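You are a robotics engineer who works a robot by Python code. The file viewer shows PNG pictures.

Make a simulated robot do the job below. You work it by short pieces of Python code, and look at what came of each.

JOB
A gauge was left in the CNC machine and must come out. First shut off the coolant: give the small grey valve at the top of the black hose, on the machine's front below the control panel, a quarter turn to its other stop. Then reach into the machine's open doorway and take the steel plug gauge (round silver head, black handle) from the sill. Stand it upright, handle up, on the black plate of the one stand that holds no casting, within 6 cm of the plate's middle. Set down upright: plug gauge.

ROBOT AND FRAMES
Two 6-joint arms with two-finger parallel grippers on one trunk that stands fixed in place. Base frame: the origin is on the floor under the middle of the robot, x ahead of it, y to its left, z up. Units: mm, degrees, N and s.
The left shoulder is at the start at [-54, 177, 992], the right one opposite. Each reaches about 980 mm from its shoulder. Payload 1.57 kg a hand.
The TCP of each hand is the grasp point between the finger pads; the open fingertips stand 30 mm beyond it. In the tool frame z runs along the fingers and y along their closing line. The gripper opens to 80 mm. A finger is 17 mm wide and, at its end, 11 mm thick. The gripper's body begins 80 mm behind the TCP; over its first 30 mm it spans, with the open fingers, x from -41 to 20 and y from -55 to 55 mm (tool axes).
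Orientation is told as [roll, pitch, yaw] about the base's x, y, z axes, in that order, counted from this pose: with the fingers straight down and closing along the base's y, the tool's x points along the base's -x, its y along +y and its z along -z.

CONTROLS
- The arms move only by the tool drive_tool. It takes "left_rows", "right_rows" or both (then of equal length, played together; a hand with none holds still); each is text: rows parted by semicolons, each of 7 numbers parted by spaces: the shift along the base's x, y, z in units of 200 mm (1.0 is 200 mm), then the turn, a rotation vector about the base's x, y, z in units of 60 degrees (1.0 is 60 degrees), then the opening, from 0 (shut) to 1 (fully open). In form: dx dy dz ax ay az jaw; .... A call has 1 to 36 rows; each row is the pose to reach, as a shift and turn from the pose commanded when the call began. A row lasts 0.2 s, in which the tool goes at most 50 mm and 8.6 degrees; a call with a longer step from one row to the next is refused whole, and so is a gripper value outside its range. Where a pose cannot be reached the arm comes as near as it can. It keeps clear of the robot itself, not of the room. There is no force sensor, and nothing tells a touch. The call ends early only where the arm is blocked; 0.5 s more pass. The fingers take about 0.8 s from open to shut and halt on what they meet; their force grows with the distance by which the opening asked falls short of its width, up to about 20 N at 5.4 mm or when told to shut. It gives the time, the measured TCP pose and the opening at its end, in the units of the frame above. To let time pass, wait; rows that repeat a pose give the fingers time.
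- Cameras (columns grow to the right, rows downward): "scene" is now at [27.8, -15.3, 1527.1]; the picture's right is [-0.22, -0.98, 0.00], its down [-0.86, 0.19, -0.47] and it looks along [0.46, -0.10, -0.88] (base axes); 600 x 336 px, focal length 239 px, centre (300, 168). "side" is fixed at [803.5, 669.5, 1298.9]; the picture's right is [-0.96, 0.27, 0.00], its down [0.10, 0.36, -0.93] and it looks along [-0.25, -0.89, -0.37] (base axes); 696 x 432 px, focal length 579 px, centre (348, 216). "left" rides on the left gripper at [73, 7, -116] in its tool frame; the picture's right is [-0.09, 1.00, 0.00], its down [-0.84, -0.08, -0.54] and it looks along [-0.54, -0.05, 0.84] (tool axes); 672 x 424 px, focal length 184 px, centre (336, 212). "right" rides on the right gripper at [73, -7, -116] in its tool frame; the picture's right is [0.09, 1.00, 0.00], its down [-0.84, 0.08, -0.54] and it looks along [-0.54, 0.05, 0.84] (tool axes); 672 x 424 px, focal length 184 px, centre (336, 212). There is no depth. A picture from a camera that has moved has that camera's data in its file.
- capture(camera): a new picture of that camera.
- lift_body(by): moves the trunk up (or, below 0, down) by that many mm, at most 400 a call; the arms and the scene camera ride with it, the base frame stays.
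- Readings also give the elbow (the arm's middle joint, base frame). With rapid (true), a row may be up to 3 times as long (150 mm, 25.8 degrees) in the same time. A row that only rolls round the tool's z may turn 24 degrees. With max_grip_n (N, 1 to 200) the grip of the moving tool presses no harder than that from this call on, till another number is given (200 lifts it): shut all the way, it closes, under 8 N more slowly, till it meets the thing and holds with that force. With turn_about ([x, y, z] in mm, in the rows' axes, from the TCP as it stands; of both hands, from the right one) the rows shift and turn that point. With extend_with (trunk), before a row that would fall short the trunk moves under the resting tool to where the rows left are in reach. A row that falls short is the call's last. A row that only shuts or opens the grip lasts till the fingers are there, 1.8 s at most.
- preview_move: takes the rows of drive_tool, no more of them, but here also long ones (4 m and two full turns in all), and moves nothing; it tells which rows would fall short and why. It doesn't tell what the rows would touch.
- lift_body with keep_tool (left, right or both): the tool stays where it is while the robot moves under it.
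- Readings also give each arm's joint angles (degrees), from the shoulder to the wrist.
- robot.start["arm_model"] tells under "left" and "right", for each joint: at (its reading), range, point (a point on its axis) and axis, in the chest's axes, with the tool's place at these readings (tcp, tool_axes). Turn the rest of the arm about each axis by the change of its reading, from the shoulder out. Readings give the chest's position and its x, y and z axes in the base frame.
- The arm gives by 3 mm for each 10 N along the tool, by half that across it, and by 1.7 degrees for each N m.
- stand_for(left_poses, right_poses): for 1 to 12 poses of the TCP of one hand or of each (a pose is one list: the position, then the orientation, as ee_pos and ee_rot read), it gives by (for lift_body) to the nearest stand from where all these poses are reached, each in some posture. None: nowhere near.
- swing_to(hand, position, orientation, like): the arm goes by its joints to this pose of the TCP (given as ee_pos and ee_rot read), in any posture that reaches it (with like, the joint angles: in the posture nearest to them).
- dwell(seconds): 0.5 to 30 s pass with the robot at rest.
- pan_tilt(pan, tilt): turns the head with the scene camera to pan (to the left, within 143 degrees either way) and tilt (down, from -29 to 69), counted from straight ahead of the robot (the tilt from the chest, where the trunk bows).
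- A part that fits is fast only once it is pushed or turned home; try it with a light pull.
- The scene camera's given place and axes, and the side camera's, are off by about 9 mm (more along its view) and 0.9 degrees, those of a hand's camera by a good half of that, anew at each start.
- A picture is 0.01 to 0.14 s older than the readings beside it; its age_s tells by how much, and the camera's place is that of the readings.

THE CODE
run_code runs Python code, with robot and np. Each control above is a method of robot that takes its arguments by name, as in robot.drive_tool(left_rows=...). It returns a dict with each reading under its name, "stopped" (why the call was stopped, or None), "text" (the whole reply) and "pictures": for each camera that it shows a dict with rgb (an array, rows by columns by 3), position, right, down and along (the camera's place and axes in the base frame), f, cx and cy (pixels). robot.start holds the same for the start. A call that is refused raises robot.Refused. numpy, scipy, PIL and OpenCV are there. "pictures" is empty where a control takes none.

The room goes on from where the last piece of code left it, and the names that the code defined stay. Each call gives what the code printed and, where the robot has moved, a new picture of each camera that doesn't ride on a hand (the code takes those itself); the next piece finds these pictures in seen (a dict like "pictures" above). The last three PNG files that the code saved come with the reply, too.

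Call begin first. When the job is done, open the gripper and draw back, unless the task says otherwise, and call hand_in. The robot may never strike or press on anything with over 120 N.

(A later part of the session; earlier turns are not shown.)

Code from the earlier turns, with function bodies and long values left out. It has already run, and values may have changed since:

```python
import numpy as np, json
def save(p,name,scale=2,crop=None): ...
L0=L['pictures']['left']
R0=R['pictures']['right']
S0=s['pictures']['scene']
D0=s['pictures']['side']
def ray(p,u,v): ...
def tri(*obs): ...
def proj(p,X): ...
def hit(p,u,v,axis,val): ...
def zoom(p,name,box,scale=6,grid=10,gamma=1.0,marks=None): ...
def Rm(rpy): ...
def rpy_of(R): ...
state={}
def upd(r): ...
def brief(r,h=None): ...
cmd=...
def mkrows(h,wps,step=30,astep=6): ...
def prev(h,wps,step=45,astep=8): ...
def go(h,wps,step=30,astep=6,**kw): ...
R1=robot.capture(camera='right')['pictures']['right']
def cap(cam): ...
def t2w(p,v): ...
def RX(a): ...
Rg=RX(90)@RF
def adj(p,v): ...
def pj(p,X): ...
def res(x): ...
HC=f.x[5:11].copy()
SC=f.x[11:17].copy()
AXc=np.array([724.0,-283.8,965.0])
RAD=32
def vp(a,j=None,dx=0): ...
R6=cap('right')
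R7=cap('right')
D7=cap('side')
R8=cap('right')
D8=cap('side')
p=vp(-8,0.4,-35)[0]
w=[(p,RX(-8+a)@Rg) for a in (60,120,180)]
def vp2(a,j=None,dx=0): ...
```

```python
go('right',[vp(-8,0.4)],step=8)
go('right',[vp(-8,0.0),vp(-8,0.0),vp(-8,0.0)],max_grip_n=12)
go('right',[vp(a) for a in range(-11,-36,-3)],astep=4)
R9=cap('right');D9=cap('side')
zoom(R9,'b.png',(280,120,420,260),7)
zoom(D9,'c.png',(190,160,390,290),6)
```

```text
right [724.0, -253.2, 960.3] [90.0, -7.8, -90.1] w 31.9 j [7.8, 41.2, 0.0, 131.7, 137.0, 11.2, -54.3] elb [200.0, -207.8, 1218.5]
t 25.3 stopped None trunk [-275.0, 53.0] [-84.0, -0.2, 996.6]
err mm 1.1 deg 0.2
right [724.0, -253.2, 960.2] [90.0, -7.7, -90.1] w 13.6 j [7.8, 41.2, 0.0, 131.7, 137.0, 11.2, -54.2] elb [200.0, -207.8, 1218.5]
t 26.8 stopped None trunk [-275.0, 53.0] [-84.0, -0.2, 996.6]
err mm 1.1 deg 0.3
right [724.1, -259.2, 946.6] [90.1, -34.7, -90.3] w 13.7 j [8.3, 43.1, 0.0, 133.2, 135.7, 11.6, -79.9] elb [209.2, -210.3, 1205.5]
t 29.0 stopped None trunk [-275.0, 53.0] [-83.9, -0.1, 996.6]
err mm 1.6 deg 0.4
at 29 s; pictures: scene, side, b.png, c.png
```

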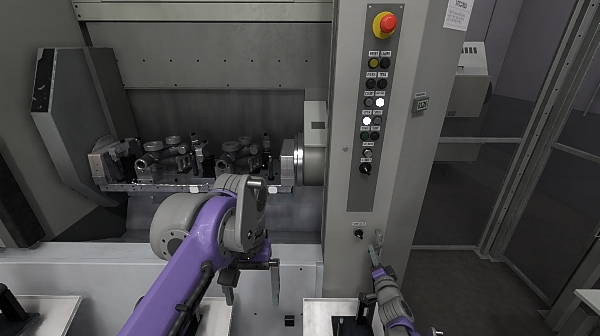

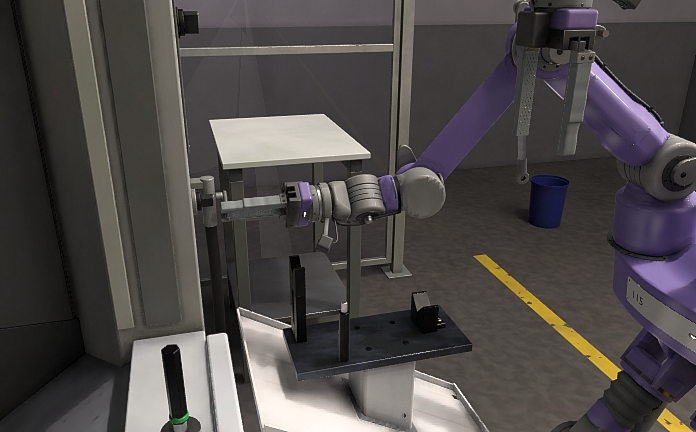

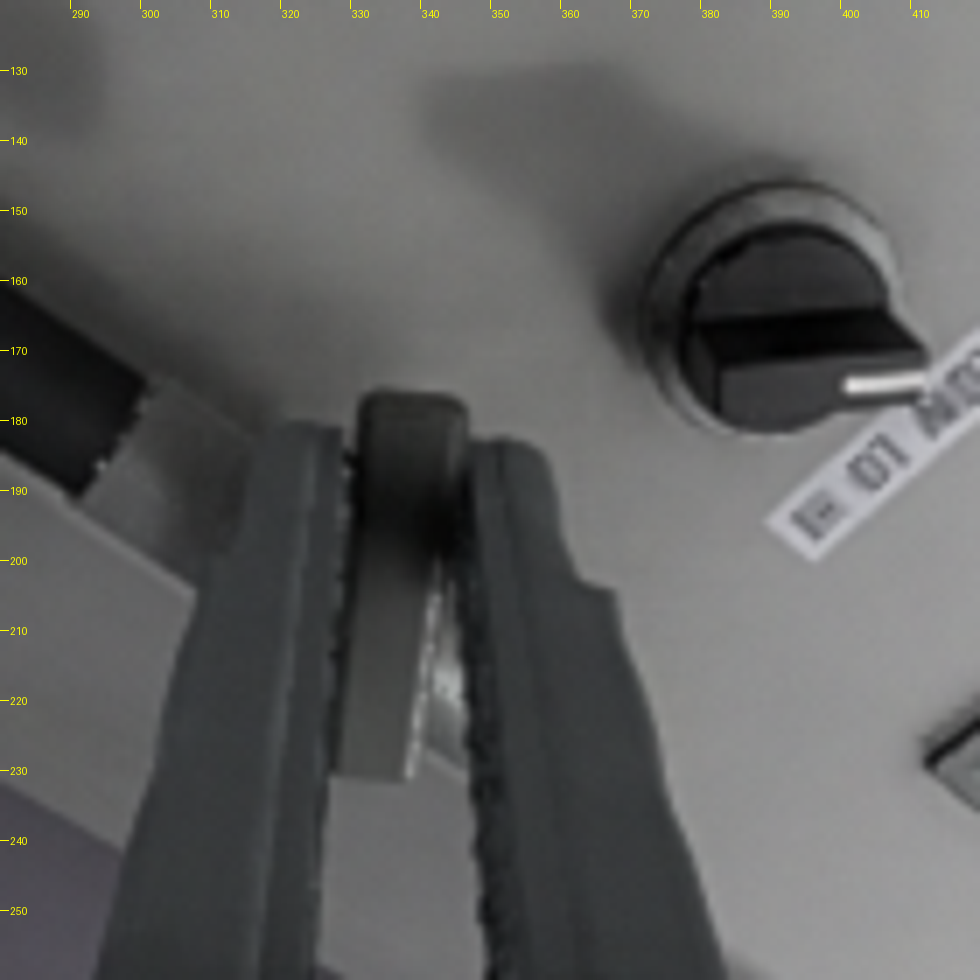

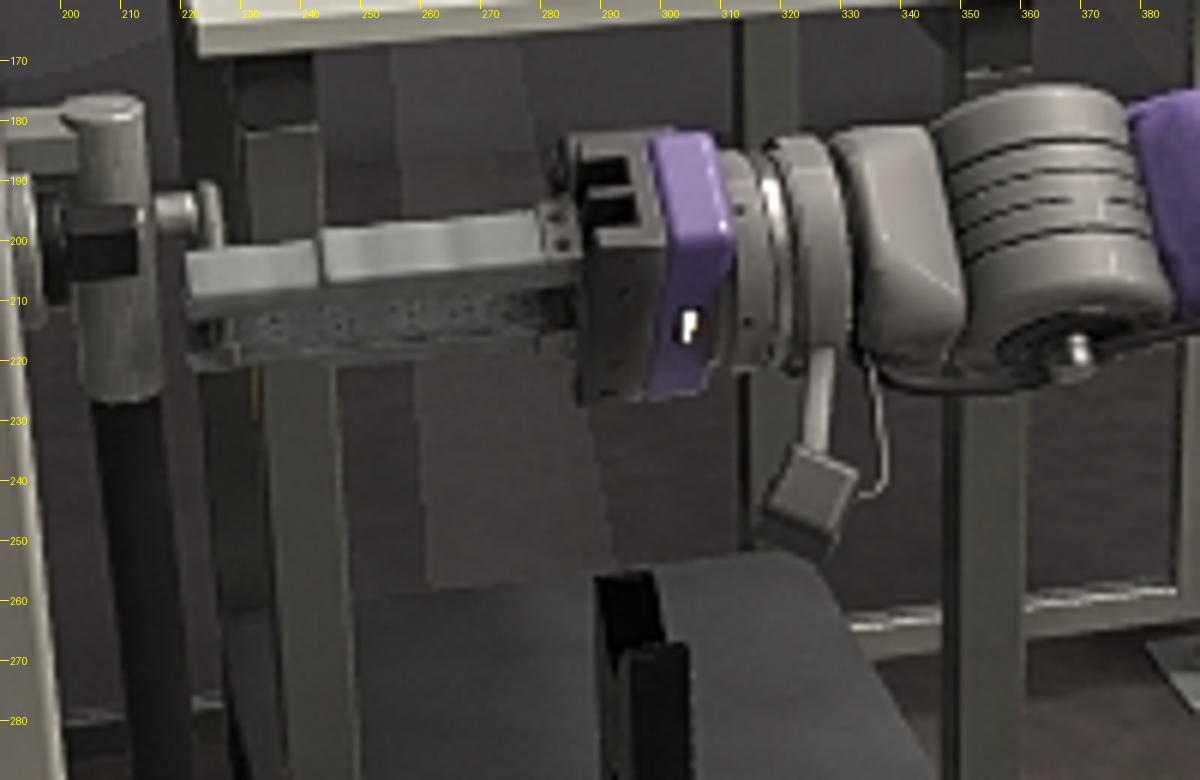

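```python
go('right',[vp(a) for a in range(-38,-66,-3)],astep=4)
R9=cap('right');D9=cap('side')
zoom(R9,'b.png',(280,120,420,260),7)
zoom(D9,'c.png',(190,160,390,290),6)
```

```text
right [725.1, -272.1, 935.7] [89.7, -64.6, -89.8] w 14.0 j [9.6, 44.7, 0.0, 134.1, 130.2, 12.6, -104.1] elb [216.9, -219.6, 1202.7]
t 31.3 stopped None trunk [-275.0, 53.0] [-83.9, -0.1, 996.6]
err mm 2.2 deg 0.4
at 31 s; pictures: scene, side, b.png, c.png
```

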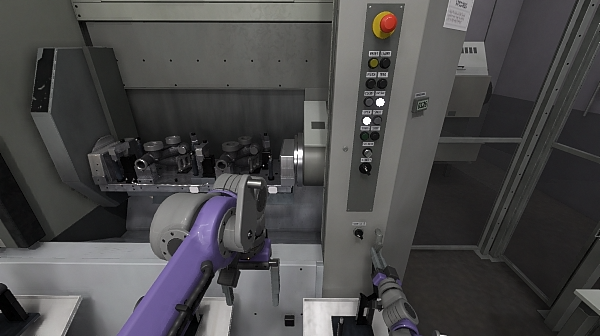

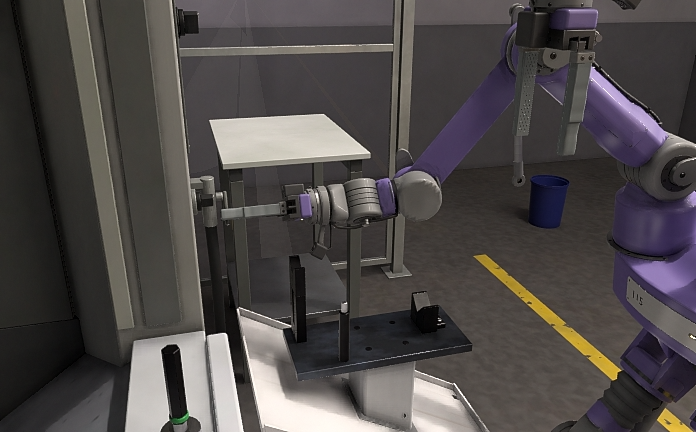

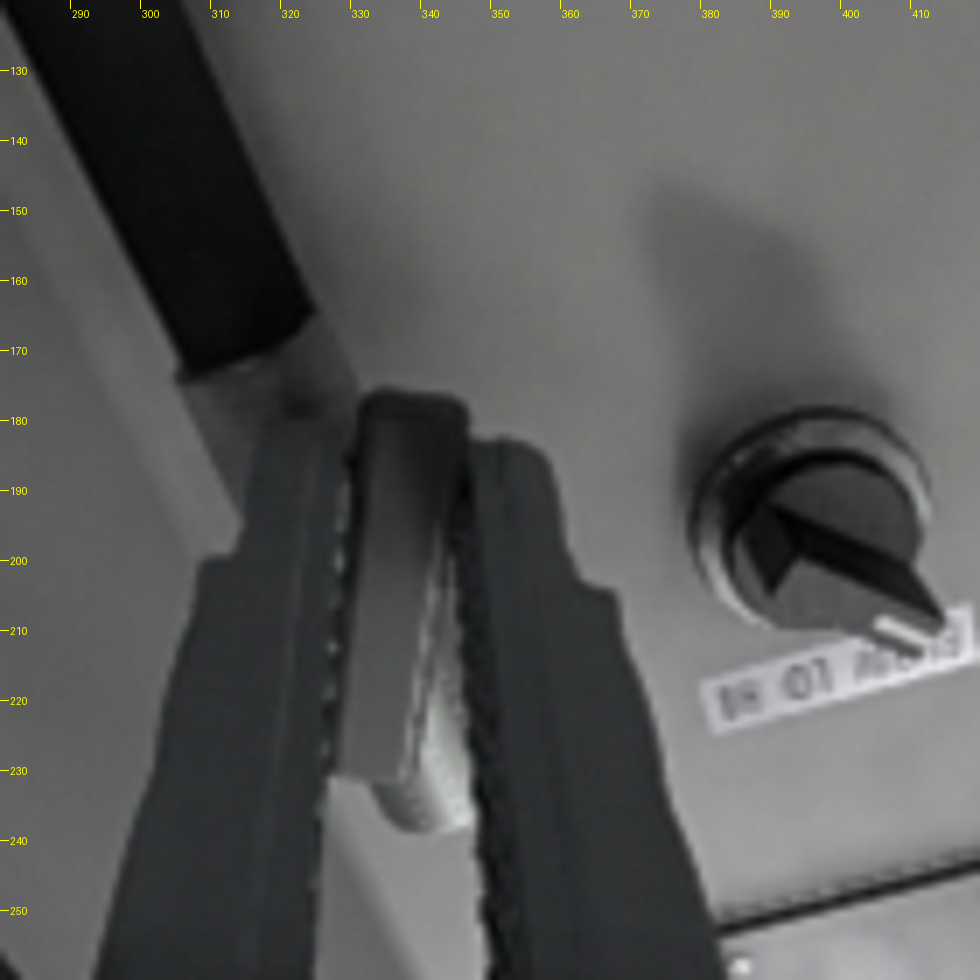

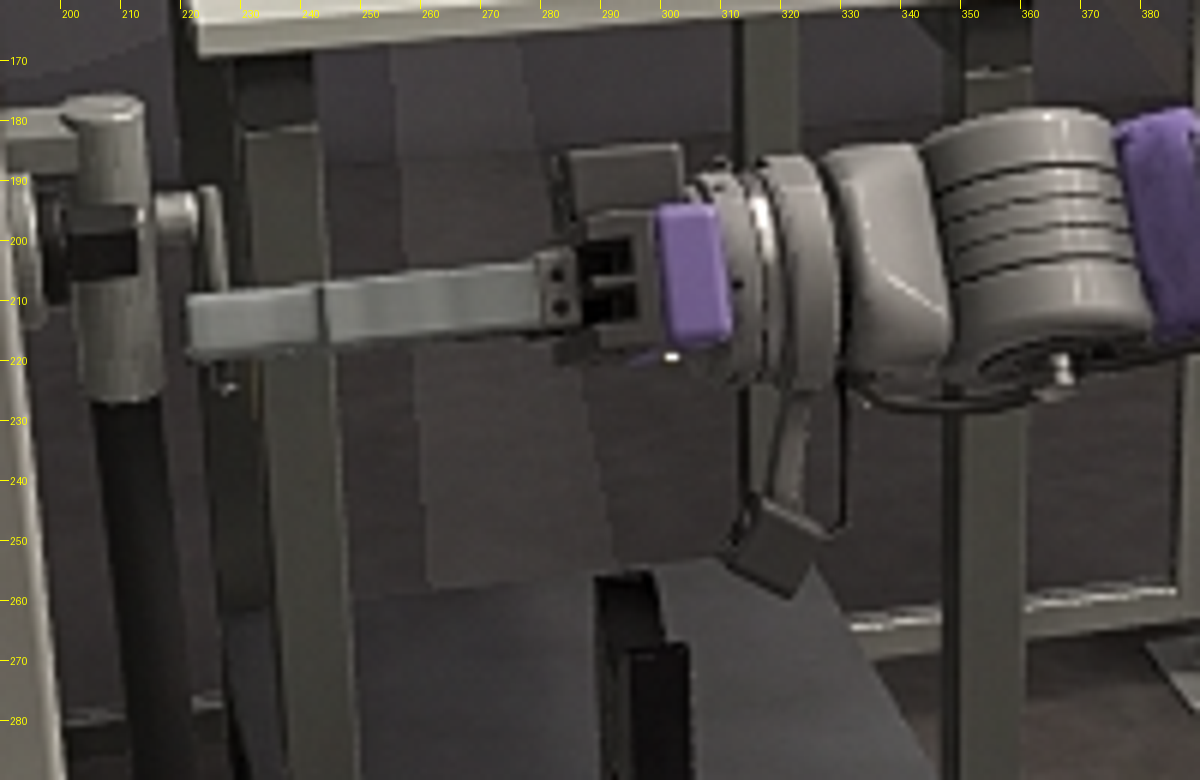

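```python
go('right',[vp(a) for a in (-68,-71,-74,-77,-80,-83,-86,-88)],astep=4)
Ra=cap('right')
go('right',[vp(a) for a in (-90,-92,-94)],astep=4)
upd(robot.dwell(seconds=0.5))
print(state['right_ee_pos'],rpy_of(Rm(state['right_ee_rot'])),state['right_width'],cmd['right'][0])
R9=cap('right');D9=cap('side')
zoom(Ra,'a.png',(280,120,420,260),7)
zoom(R9,'b.png',(280,120,420,260),7)
zoom(D9,'c.png',(190,160,390,290),6)
```

```text
right [724.9, -283.4, 933.3] [85.4, -88.0, -85.4] w 13.9 j [10.9, 45.3, 0.0, 134.1, 126.5, 13.5, -123.7] elb [215.9, -217.9, 1196.9]
t 33.4 stopped None trunk [-275.0, 53.0] [-83.7, -0.1, 996.5]
err mm 1.2 deg 0.2
right [724.2, -287.4, 931.8] [-85.8, -86.5, 86.0] w 14.9 j [11.1, 45.3, 0.0, 134.0, 125.7, 13.7, -128.4] elb [216.3, -222.9, 1195.8]
t 34.2 stopped None trunk [-275.0, 53.0] [-83.8, -0.1, 996.6]
err mm 1.9 deg 0.6
[724.2, -287.4, 931.8] [-85.9 -86.5  85.9] 14.8 [ 724.         -286.03220716  933.07795039]
at 35 s; pictures: scene, side, a.png, b.png, c.png
```

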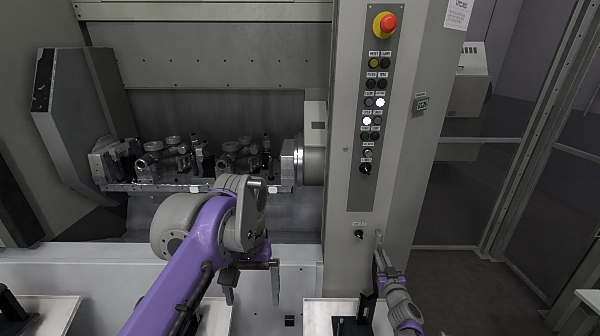

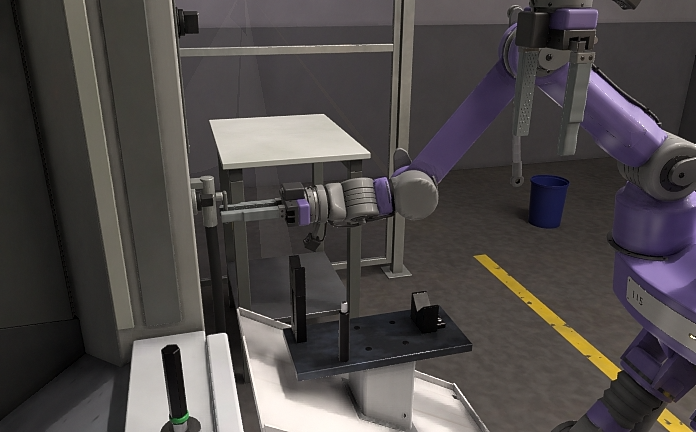

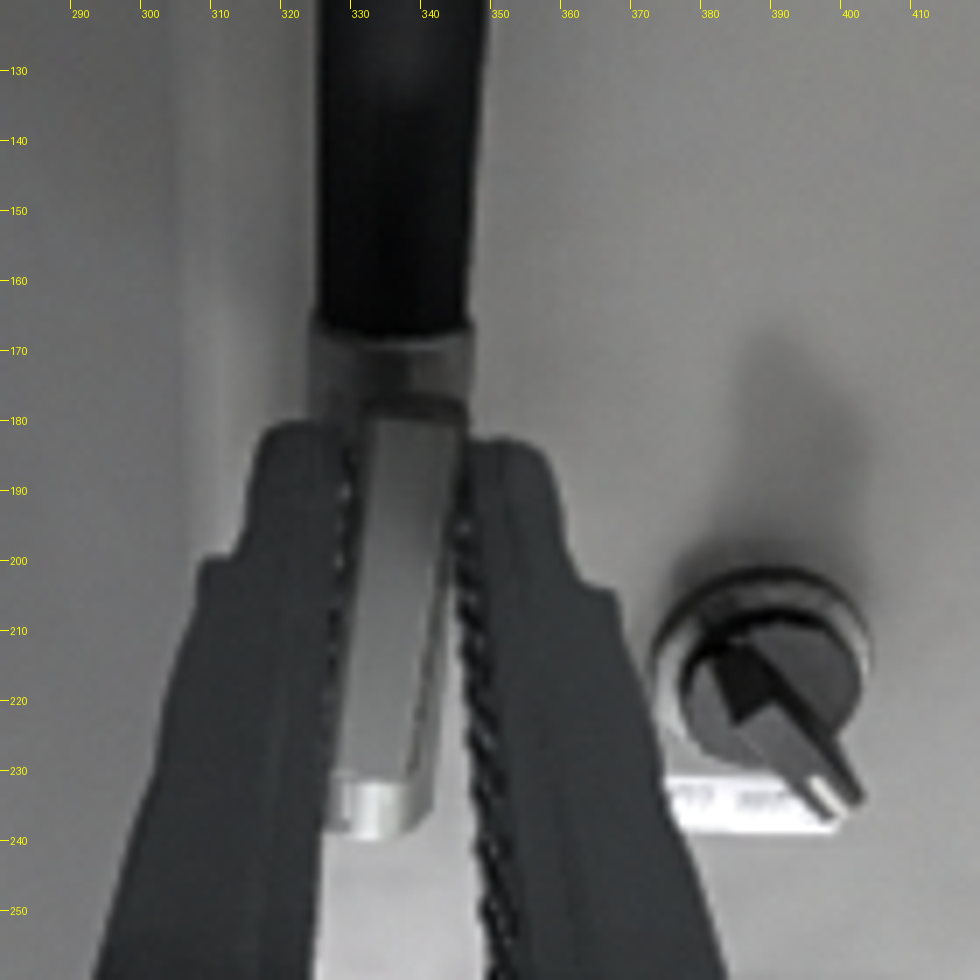

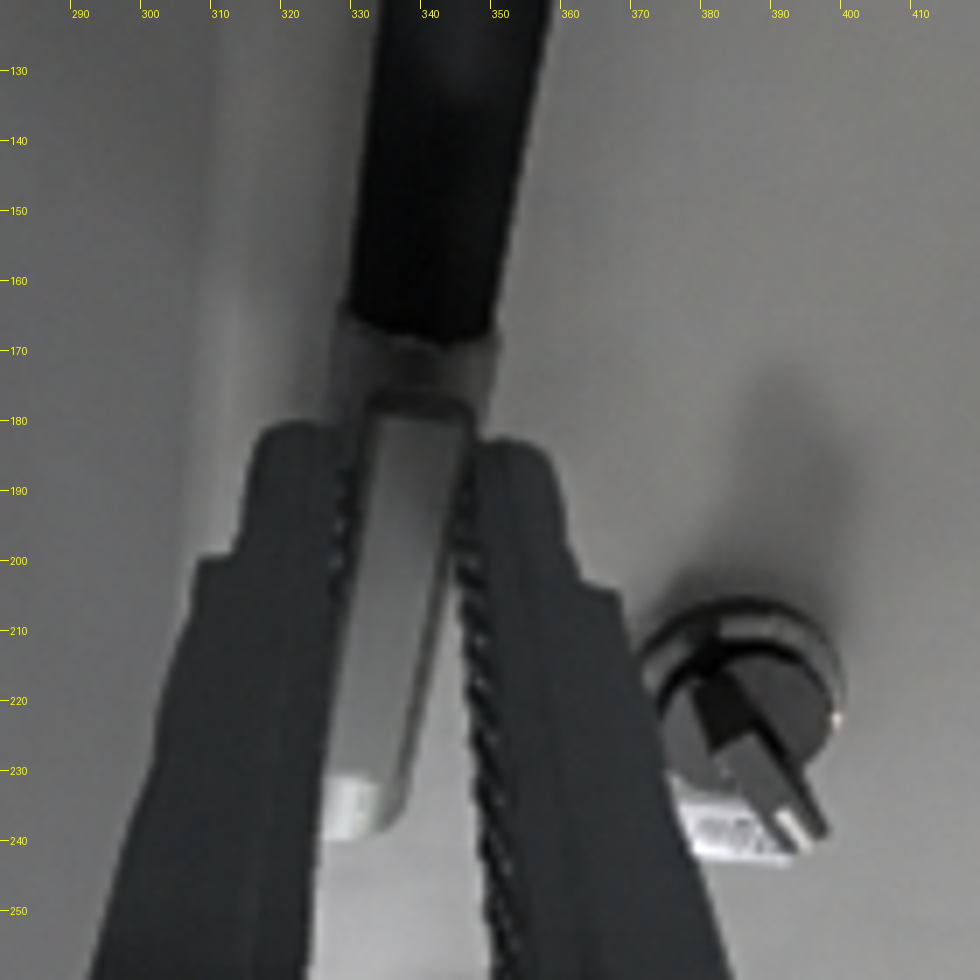

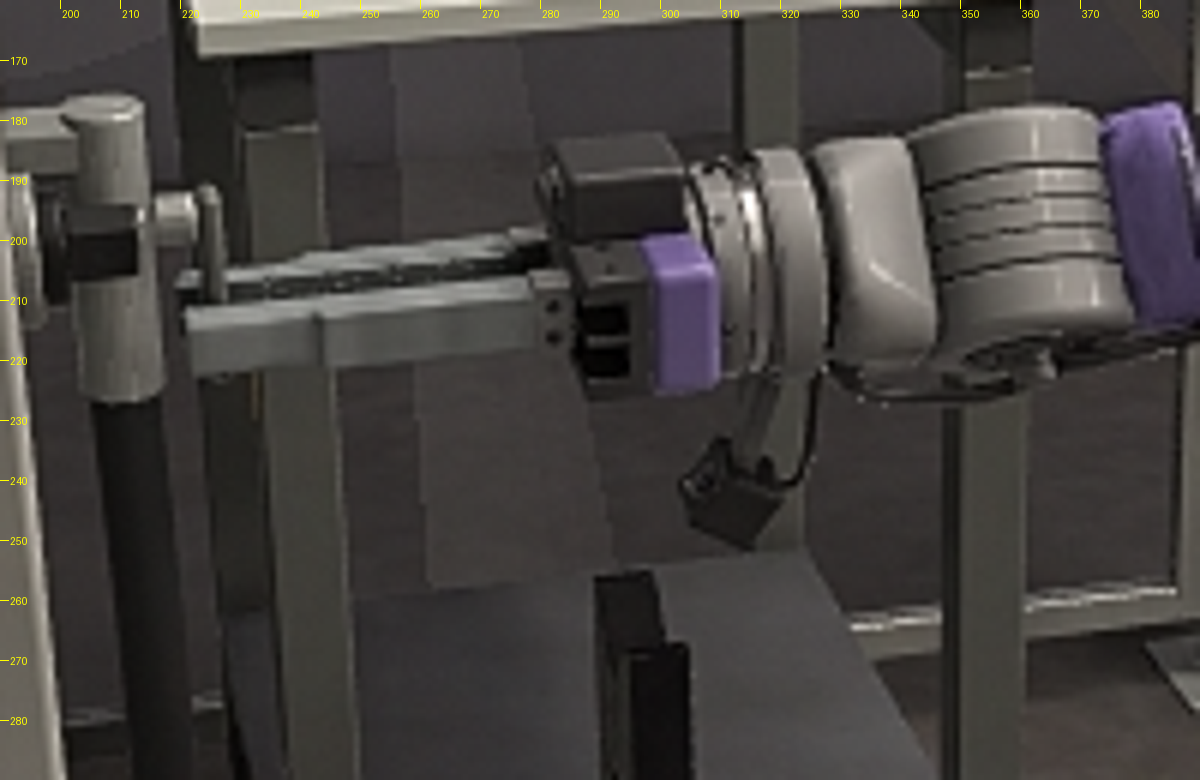

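```python
go('right',[vp(-92),vp(-92,0.45),vp(-92,0.45),vp(-92,0.45)])
go('right',[vp(-92,0.45,-40),([665,-285,1005],[0,-80,0])],step=12,astep=3)
go('right',[([665,-285,1005],[0,-57,0],1.0)],step=12,astep=4)
R10=cap('right');D10=cap('side')
zoom(R10,'b.png',(280,110,420,230),8)
zoom(D10,'c.png',(170,160,290,250),8)
```

```text
right [724.2, -287.4, 931.9] [-92.6, -88.0, 92.6] w 35.9 j [11.0, 45.5, 0.0, 134.1, 127.1, 13.8, -128.2] elb [218.6, -221.8, 1198.7]
t 35.9 stopped None trunk [-275.0, 53.0] [-84.0, -0.2, 996.6]
err mm 2.7 deg 0.1
right [665.3, -287.3, 1004.6] [-0.5, -79.9, 0.6] w 35.9 j [12.7, 25.6, 0.0, 126.3, 81.9, 13.0, -82.2] elb [131.0, -207.8, 1277.3]
t 38.6 stopped None trunk [-275.0, 53.0] [-83.9, -0.2, 996.5]
err mm 2.4 deg 0.2
right [664.3, -286.5, 1005.2] [-0.2, -57.0, 0.3] w 79.1 j [12.2, 21.6, 0.0, 110.7, 24.8, 27.6, -27.7] elb [112.1, -202.1, 1291.6]
t 40.1 stopped None trunk [-275.0, 53.0] [-83.9, -0.2, 996.6]
err mm 1.7 deg 0.2
at 40 s; pictures: scene, side, b.png, c.png
```

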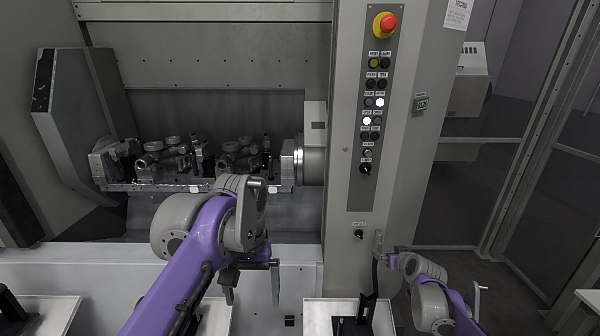

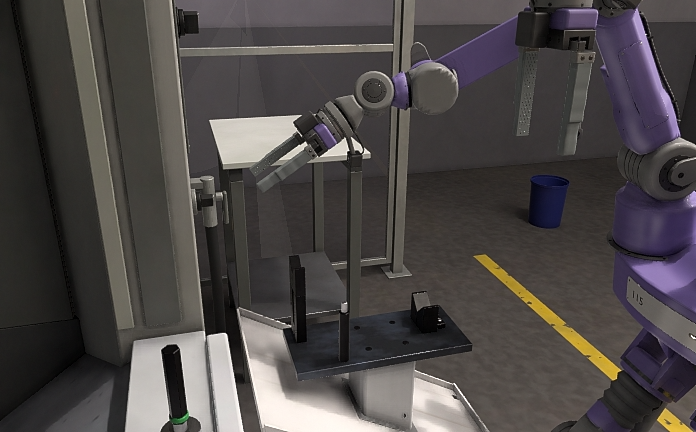

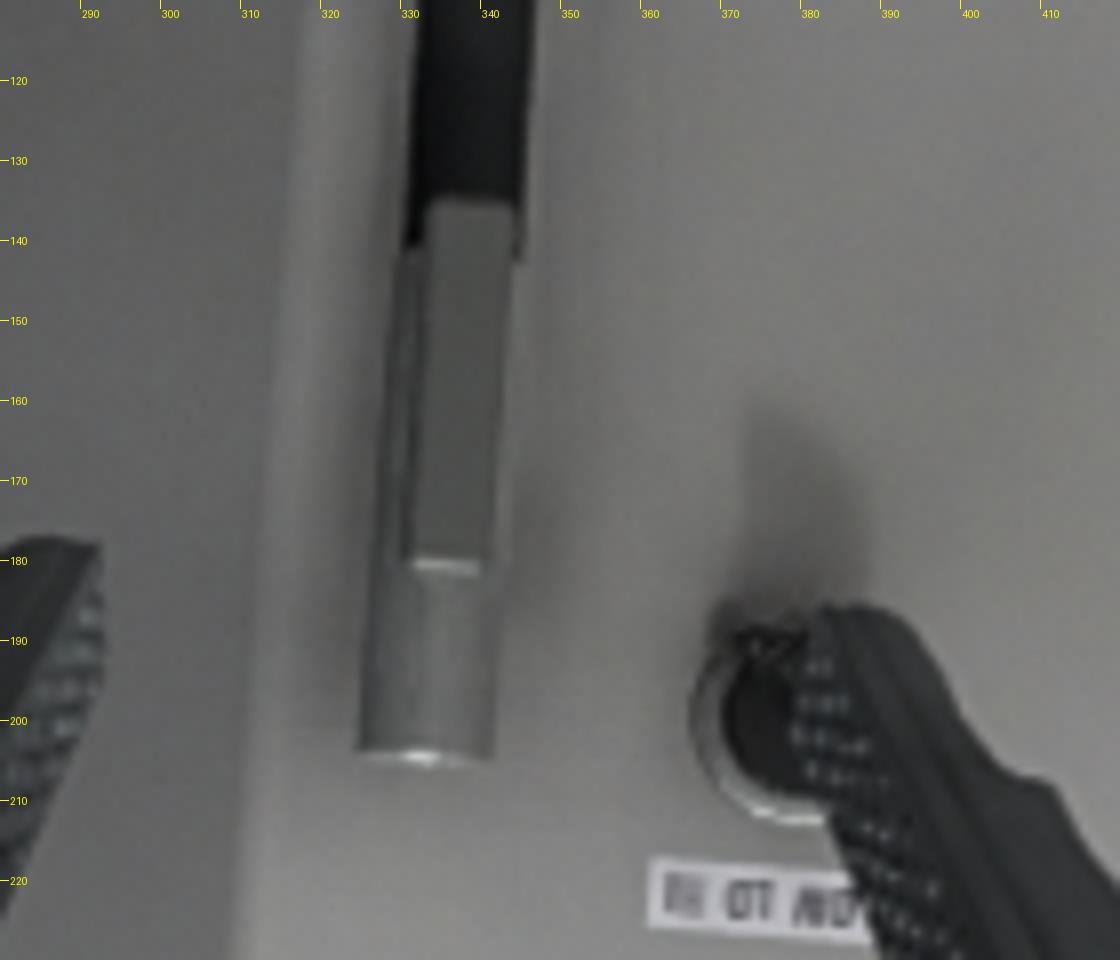

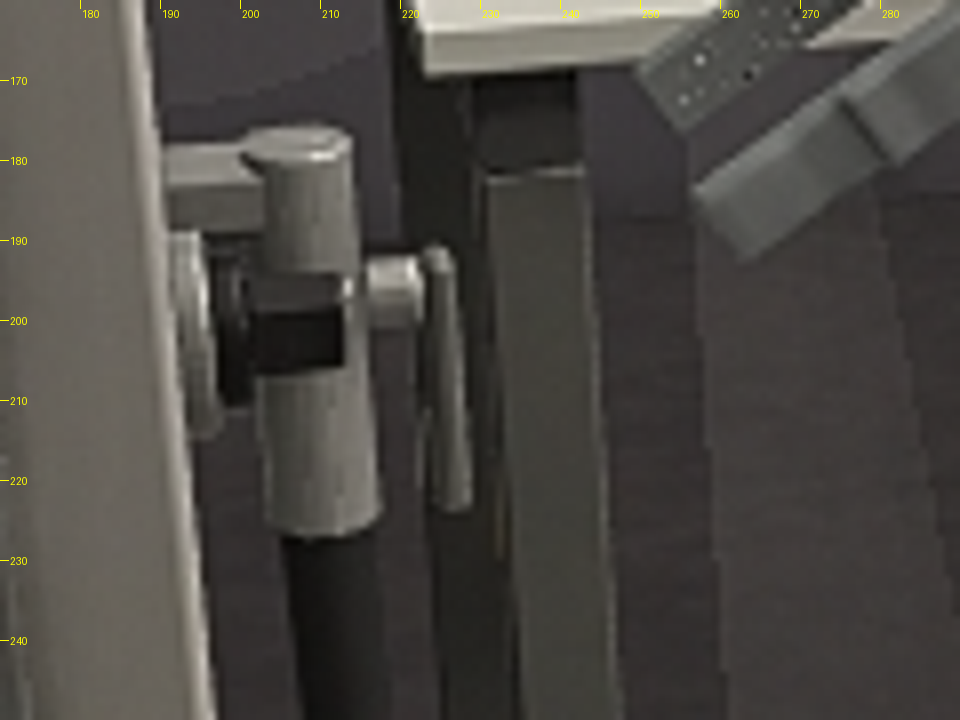

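```python
go('right',[([560,-330,1060],[0,-40,0]),([400,-400,1130],[0,0,0])],step=30,astep=5)
R11=cap('right')
print('casting flange',tri((S0,143,141),(L0,461,191),(R0,583,231)))
R1c=adj(R1,HC);Dc=adj(D0,SC)
print('gauge top',tri((R1c,546,206),(Dc,170.5,349)),'ring',tri((R1c,549.5,165),(Dc,179.3,417.5)))
for pit in (-30,-45,-60,-75):
    print(pit,robot.stand_for(left_poses=[[838,140,920,0,pit,0]])['text'],robot.stand_for(left_poses=[[495,-180,790,0,pit,-30]])['text'],robot.stand_for(left_poses=[[838,140,920,0,pit,0],[495,-180,790,0,pit,-30]])['text'])
for pit in (-45,-55,-65):
    prev('left',[([700,140,1040],[0,pit,0]),([838,140,920],None)])
zoom(R1,'a.png',(500,120,600,230),9,gamma=0.8)
```

```text
right [401.4, -402.8, 1131.7] [-0.2, -0.1, 0.1] w 79.1 j [29.4, 8.6, 0.0, 75.4, 3.9, 82.7, -29.8] elb [37.6, -200.4, 1323.1]
t 43.1 stopped None trunk [-275.0, 53.0] [-84.0, -0.3, 996.5]
err mm 3.6 deg 0.2
casting flange (array([545.8, 366.9, 905.7]), [6.6, 8.1, 2.9])
gauge top (array([838.7, 142.3, 959. ]), [1.3, 1.3]) ring (array([839.1, 144.5, 873.8]), [1.1, 1.1])
-30 by: None by: 0.0 by: None
-45 by: None by: 0.0 by: None
-60 by: 0.0 by: 0.0 by: 0.0
-75 by: 0.0 by: 0.0 by: 0.0
13 every row is in reach
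13 every row is in reach
14 every row is in reach
at 43 s; pictures: scene, side, a.png
```

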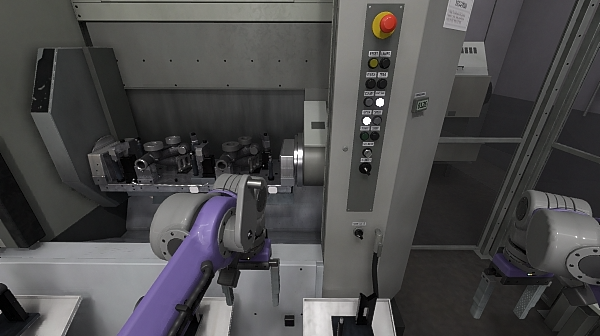

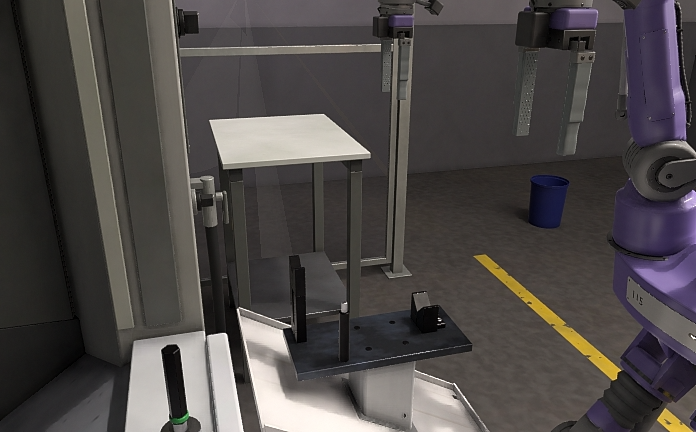

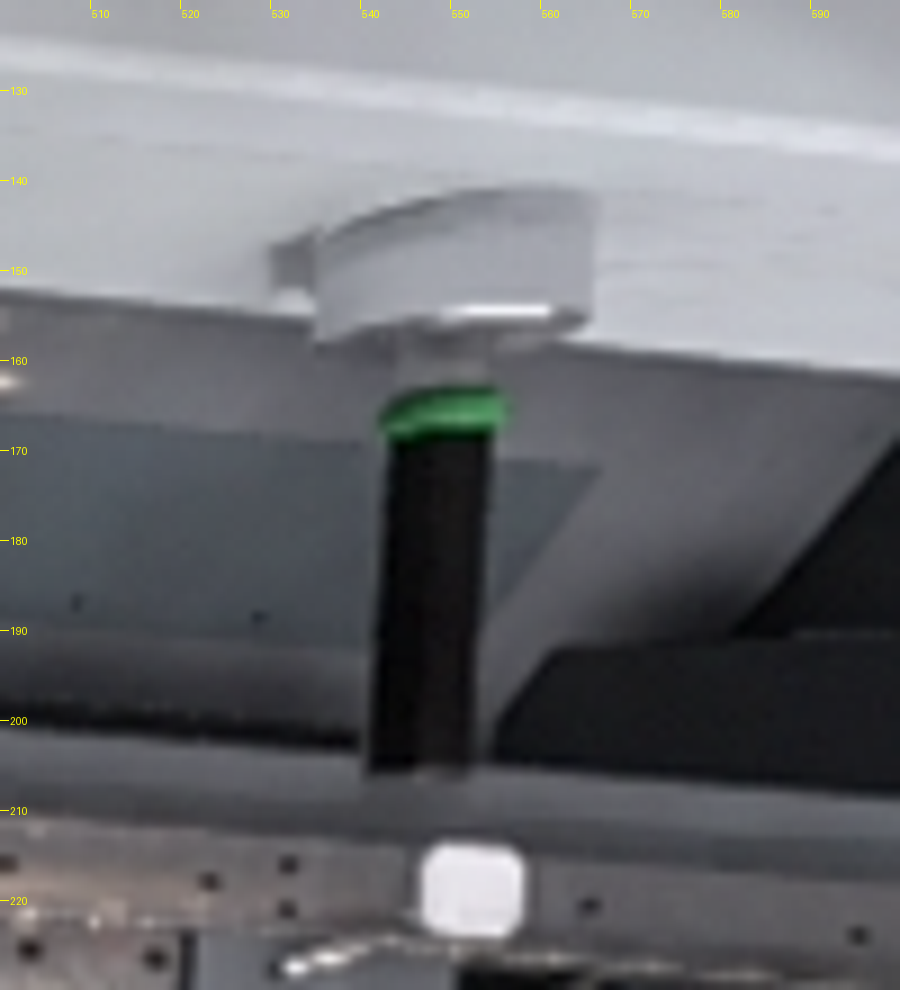

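```python
upd(robot.dwell(seconds=0.5))
go('left',[([730,143,990],[0,-55,0])],step=22,astep=4)
upd(robot.dwell(seconds=0.5))
L1=cap('left');D11=cap('side')
save(L1,'l.png',2)
zoom(L1,'a.png',(280,60,400,220),7,gamma=0.7,marks=[proj(L1,[839,143,z]) for z in (959,874,830)])
```

```text
left [731.5, 142.1, 991.0] [-0.4, -54.7, 0.4] w 79.7 j [-3.3, 31.1, 0.0, 105.3, -6.4, 27.3, 7.4] elb [163.7, 162.8, 1256.8]
t 47.4 stopped None trunk [-275.0, 53.0] [-84.0, -0.2, 996.6]
err mm 2.0 deg 0.4
at 48 s; pictures: scene, side, l.png, a.png
```

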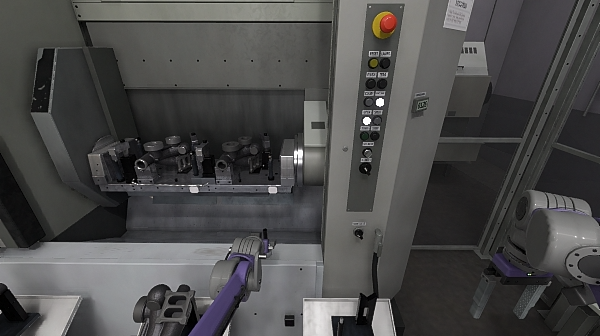

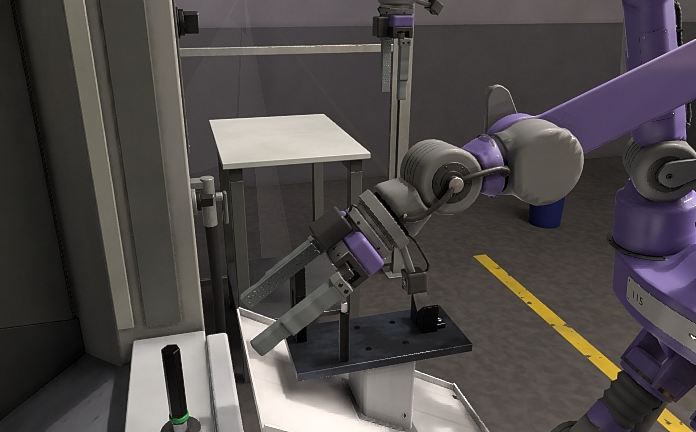

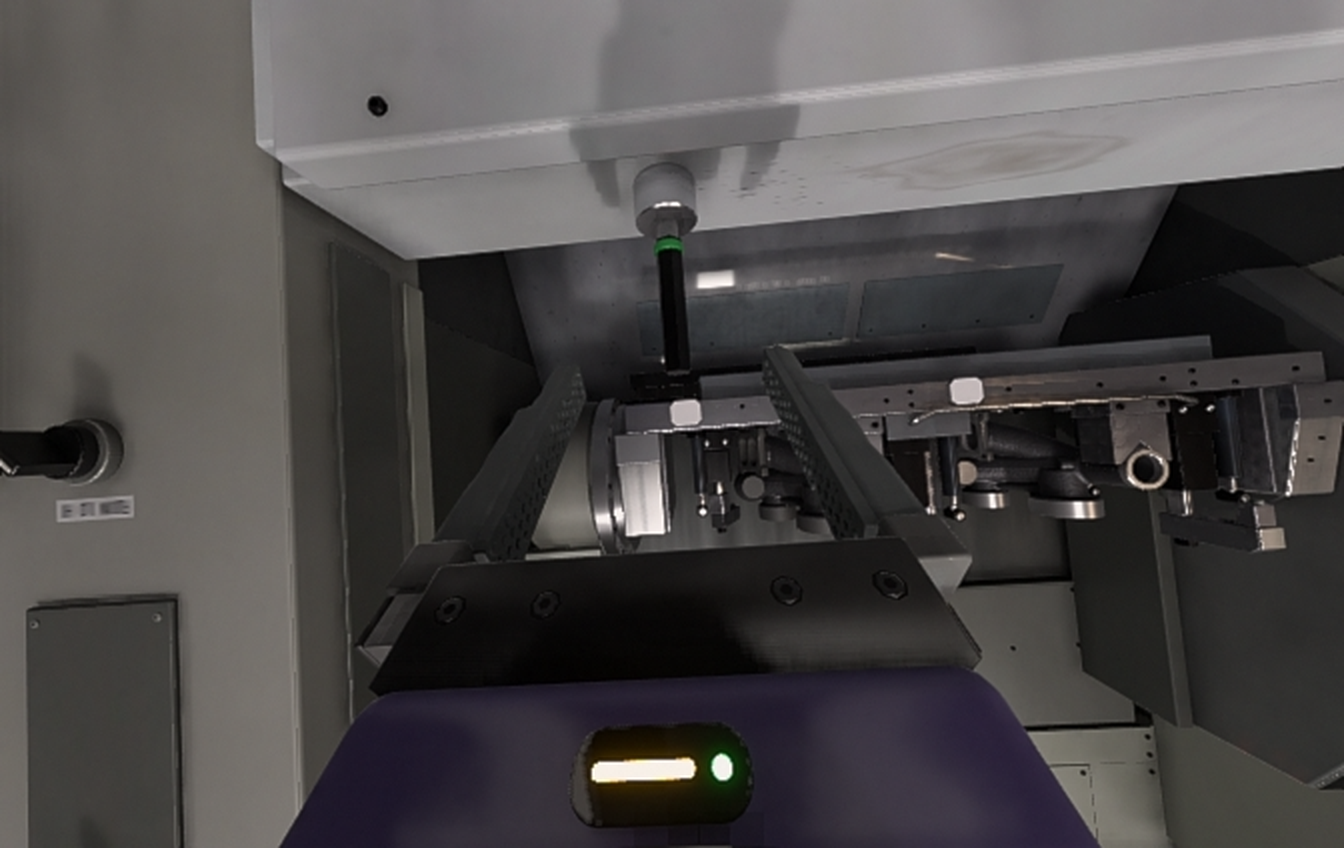

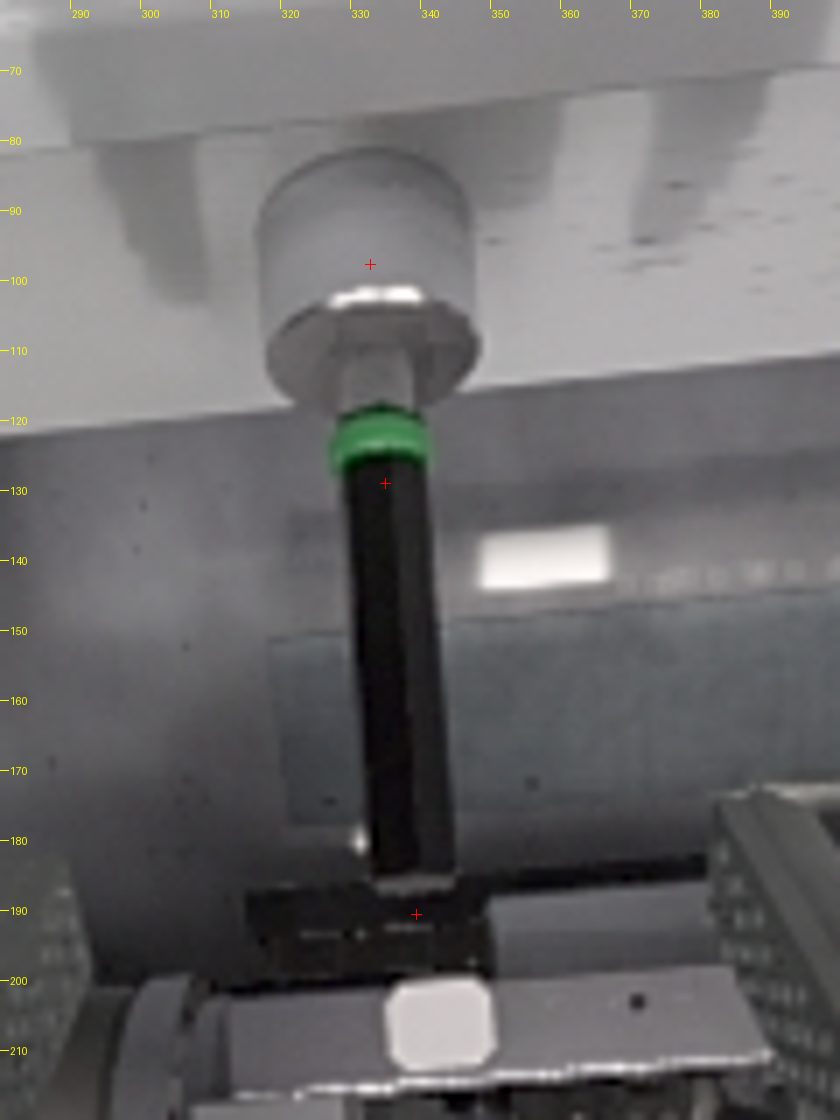

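```python
Dc=adj(D11,SC)
pts=[[8.5,40,30],[8.5,-40,30],[-8.5,40,30],[-8.5,-40,30],[8.5,48,30],[-8.5,48,30]]
zoom(D11,'a.png',(150,280,300,432),7,gamma=0.7,marks=[pj(Dc,t2w(L1,v)) for v in pts])
zoom(D11,'b.png',(155,338,190,373),25,grid=5,gamma=0.45)
print([proj(L1,t2w(L1,v)) for v in pts[:2]])
zoom(L1,'c.png',(270,160,410,220),9,gamma=0.7,marks=[pj(L1,t2w(L1,v)) for v in pts[:4]])
```

```text
[array([381.8, 180. ]), array([289.8, 187.7])]
at 48 s; pictures: a.png, b.png, c.png
```

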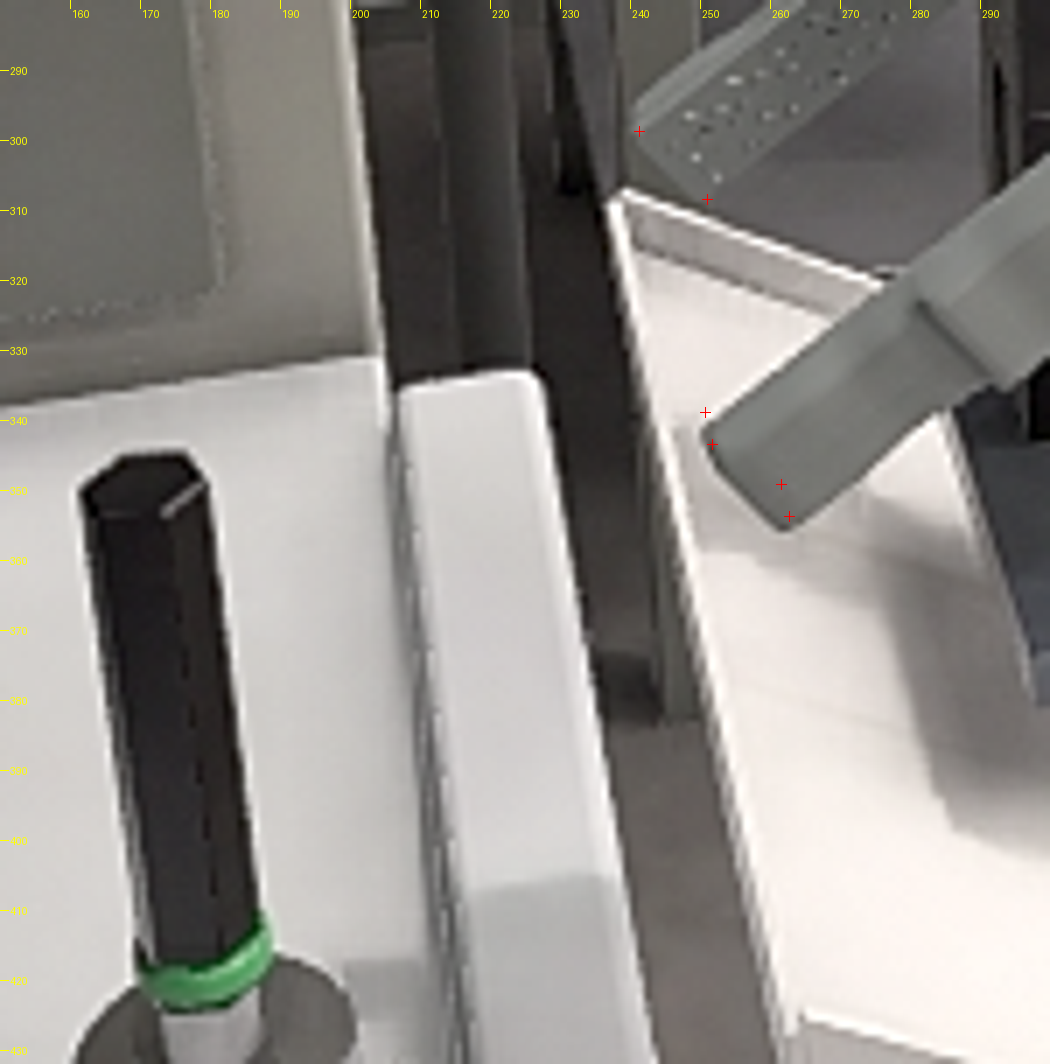

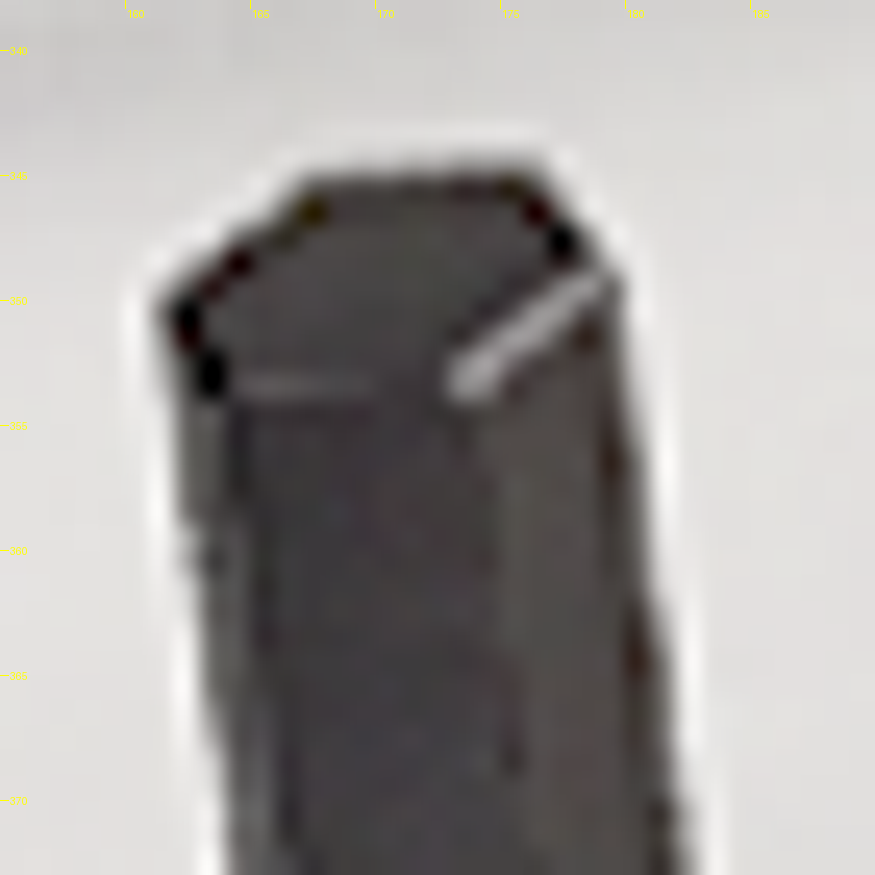

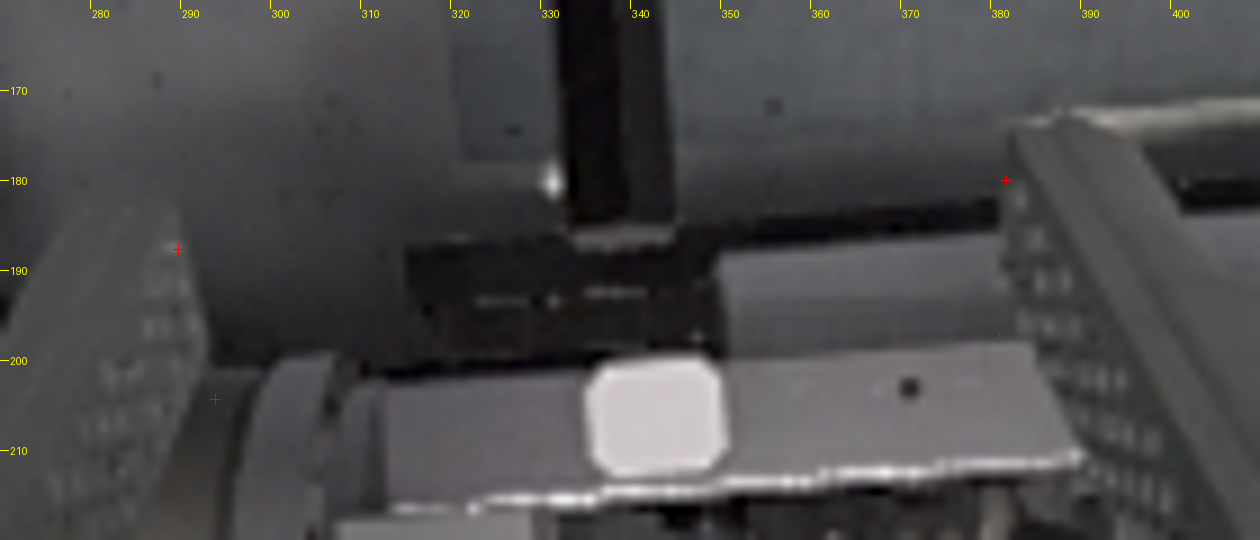

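```python
V=np.array([hit(Dc,u,v,2,959) for u,v in [(161.3,350.2),(167,345.2),(176.2,344.6),(179.7,349.2),(173.6,353.6),(164.3,354)]])
c=V.mean(0);print(c,[ (round(np.degrees(np.arctan2(d[1],d[0]))%60,0),round(np.linalg.norm(d),1)) for d in V-c])
ang=np.degrees(np.angle(np.sum(np.exp(6j*np.arctan2((V-c)[:,1],(V-c)[:,0])))))/6
print('vertex dir',ang)
G=np.array([839,143,922.])
Rk=Rm([0,-55,ang])
zt=Rk[:,2];hz=np.array([zt[0],zt[1],0]);hz/=np.linalg.norm(hz)
prev('left',[(G-70*hz+[0,0,15],Rk),(G,Rk),(G+[0,0,40],Rk)])
```

```text
[837.95       144.91666667 959.        ] [(np.float64(52.0), np.float64(8.8)), (np.float64(51.0), np.float64(9.2)), (np.float64(51.0), np.float64(9.1)), (np.float64(46.0), np.float64(9.3)), (np.float64(50.0), np.float64(8.8)), (np.float64(47.0), np.float64(8.7))]
vertex dir -10.427438693073656
5 every row is in reach
at 48 s; pictures: scene, side
```

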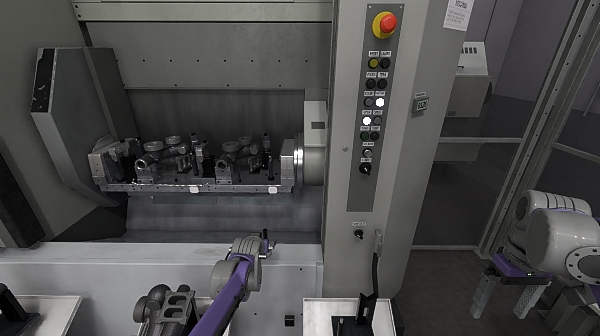

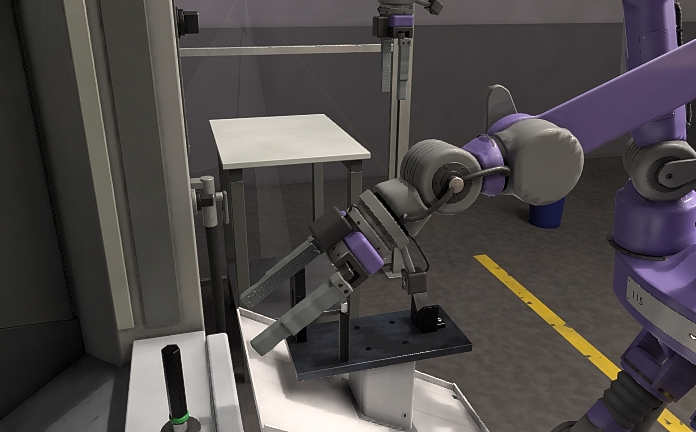

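```python
G=np.array([838.0,144.3,921.5])
go('left',[(G-70*hz+[0,0,15],Rk,0.7)],step=15,astep=3)
go('left',[(G,Rk,0.7)],step=10)
upd(robot.dwell(seconds=0.5))
L2=cap('left');D12=cap('side')
zoom(L2,'a.png',(260,70,420,280),5,gamma=0.7)
zoom(D12,'b.png',(120,290,290,432),6,gamma=0.7,marks=[pj(Dc,state['left_ee_pos'])])
```

```text
left [771.4, 157.1, 937.7] [-0.1, -55.3, -10.5] w 56.3 j [1.2, 41.7, 0.0, 107.3, 20.6, 28.7, -24.9] elb [206.4, 182.1, 1211.8]
t 49.2 stopped None trunk [-275.0, 53.0] [-83.7, -0.1, 996.6]
err mm 2.5 deg 0.3
left [839.8, 142.3, 923.6] [0.0, -55.3, -10.6] w 56.3 j [0.0, 56.1, 0.0, 96.2, 18.5, 28.4, -22.5] elb [256.4, 179.7, 1142.1]
t 51.3 stopped None trunk [-275.0, 53.0] [-84.0, -0.2, 996.6]
err mm 3.4 deg 0.3
at 52 s; pictures: scene, side, a.png, b.png
```

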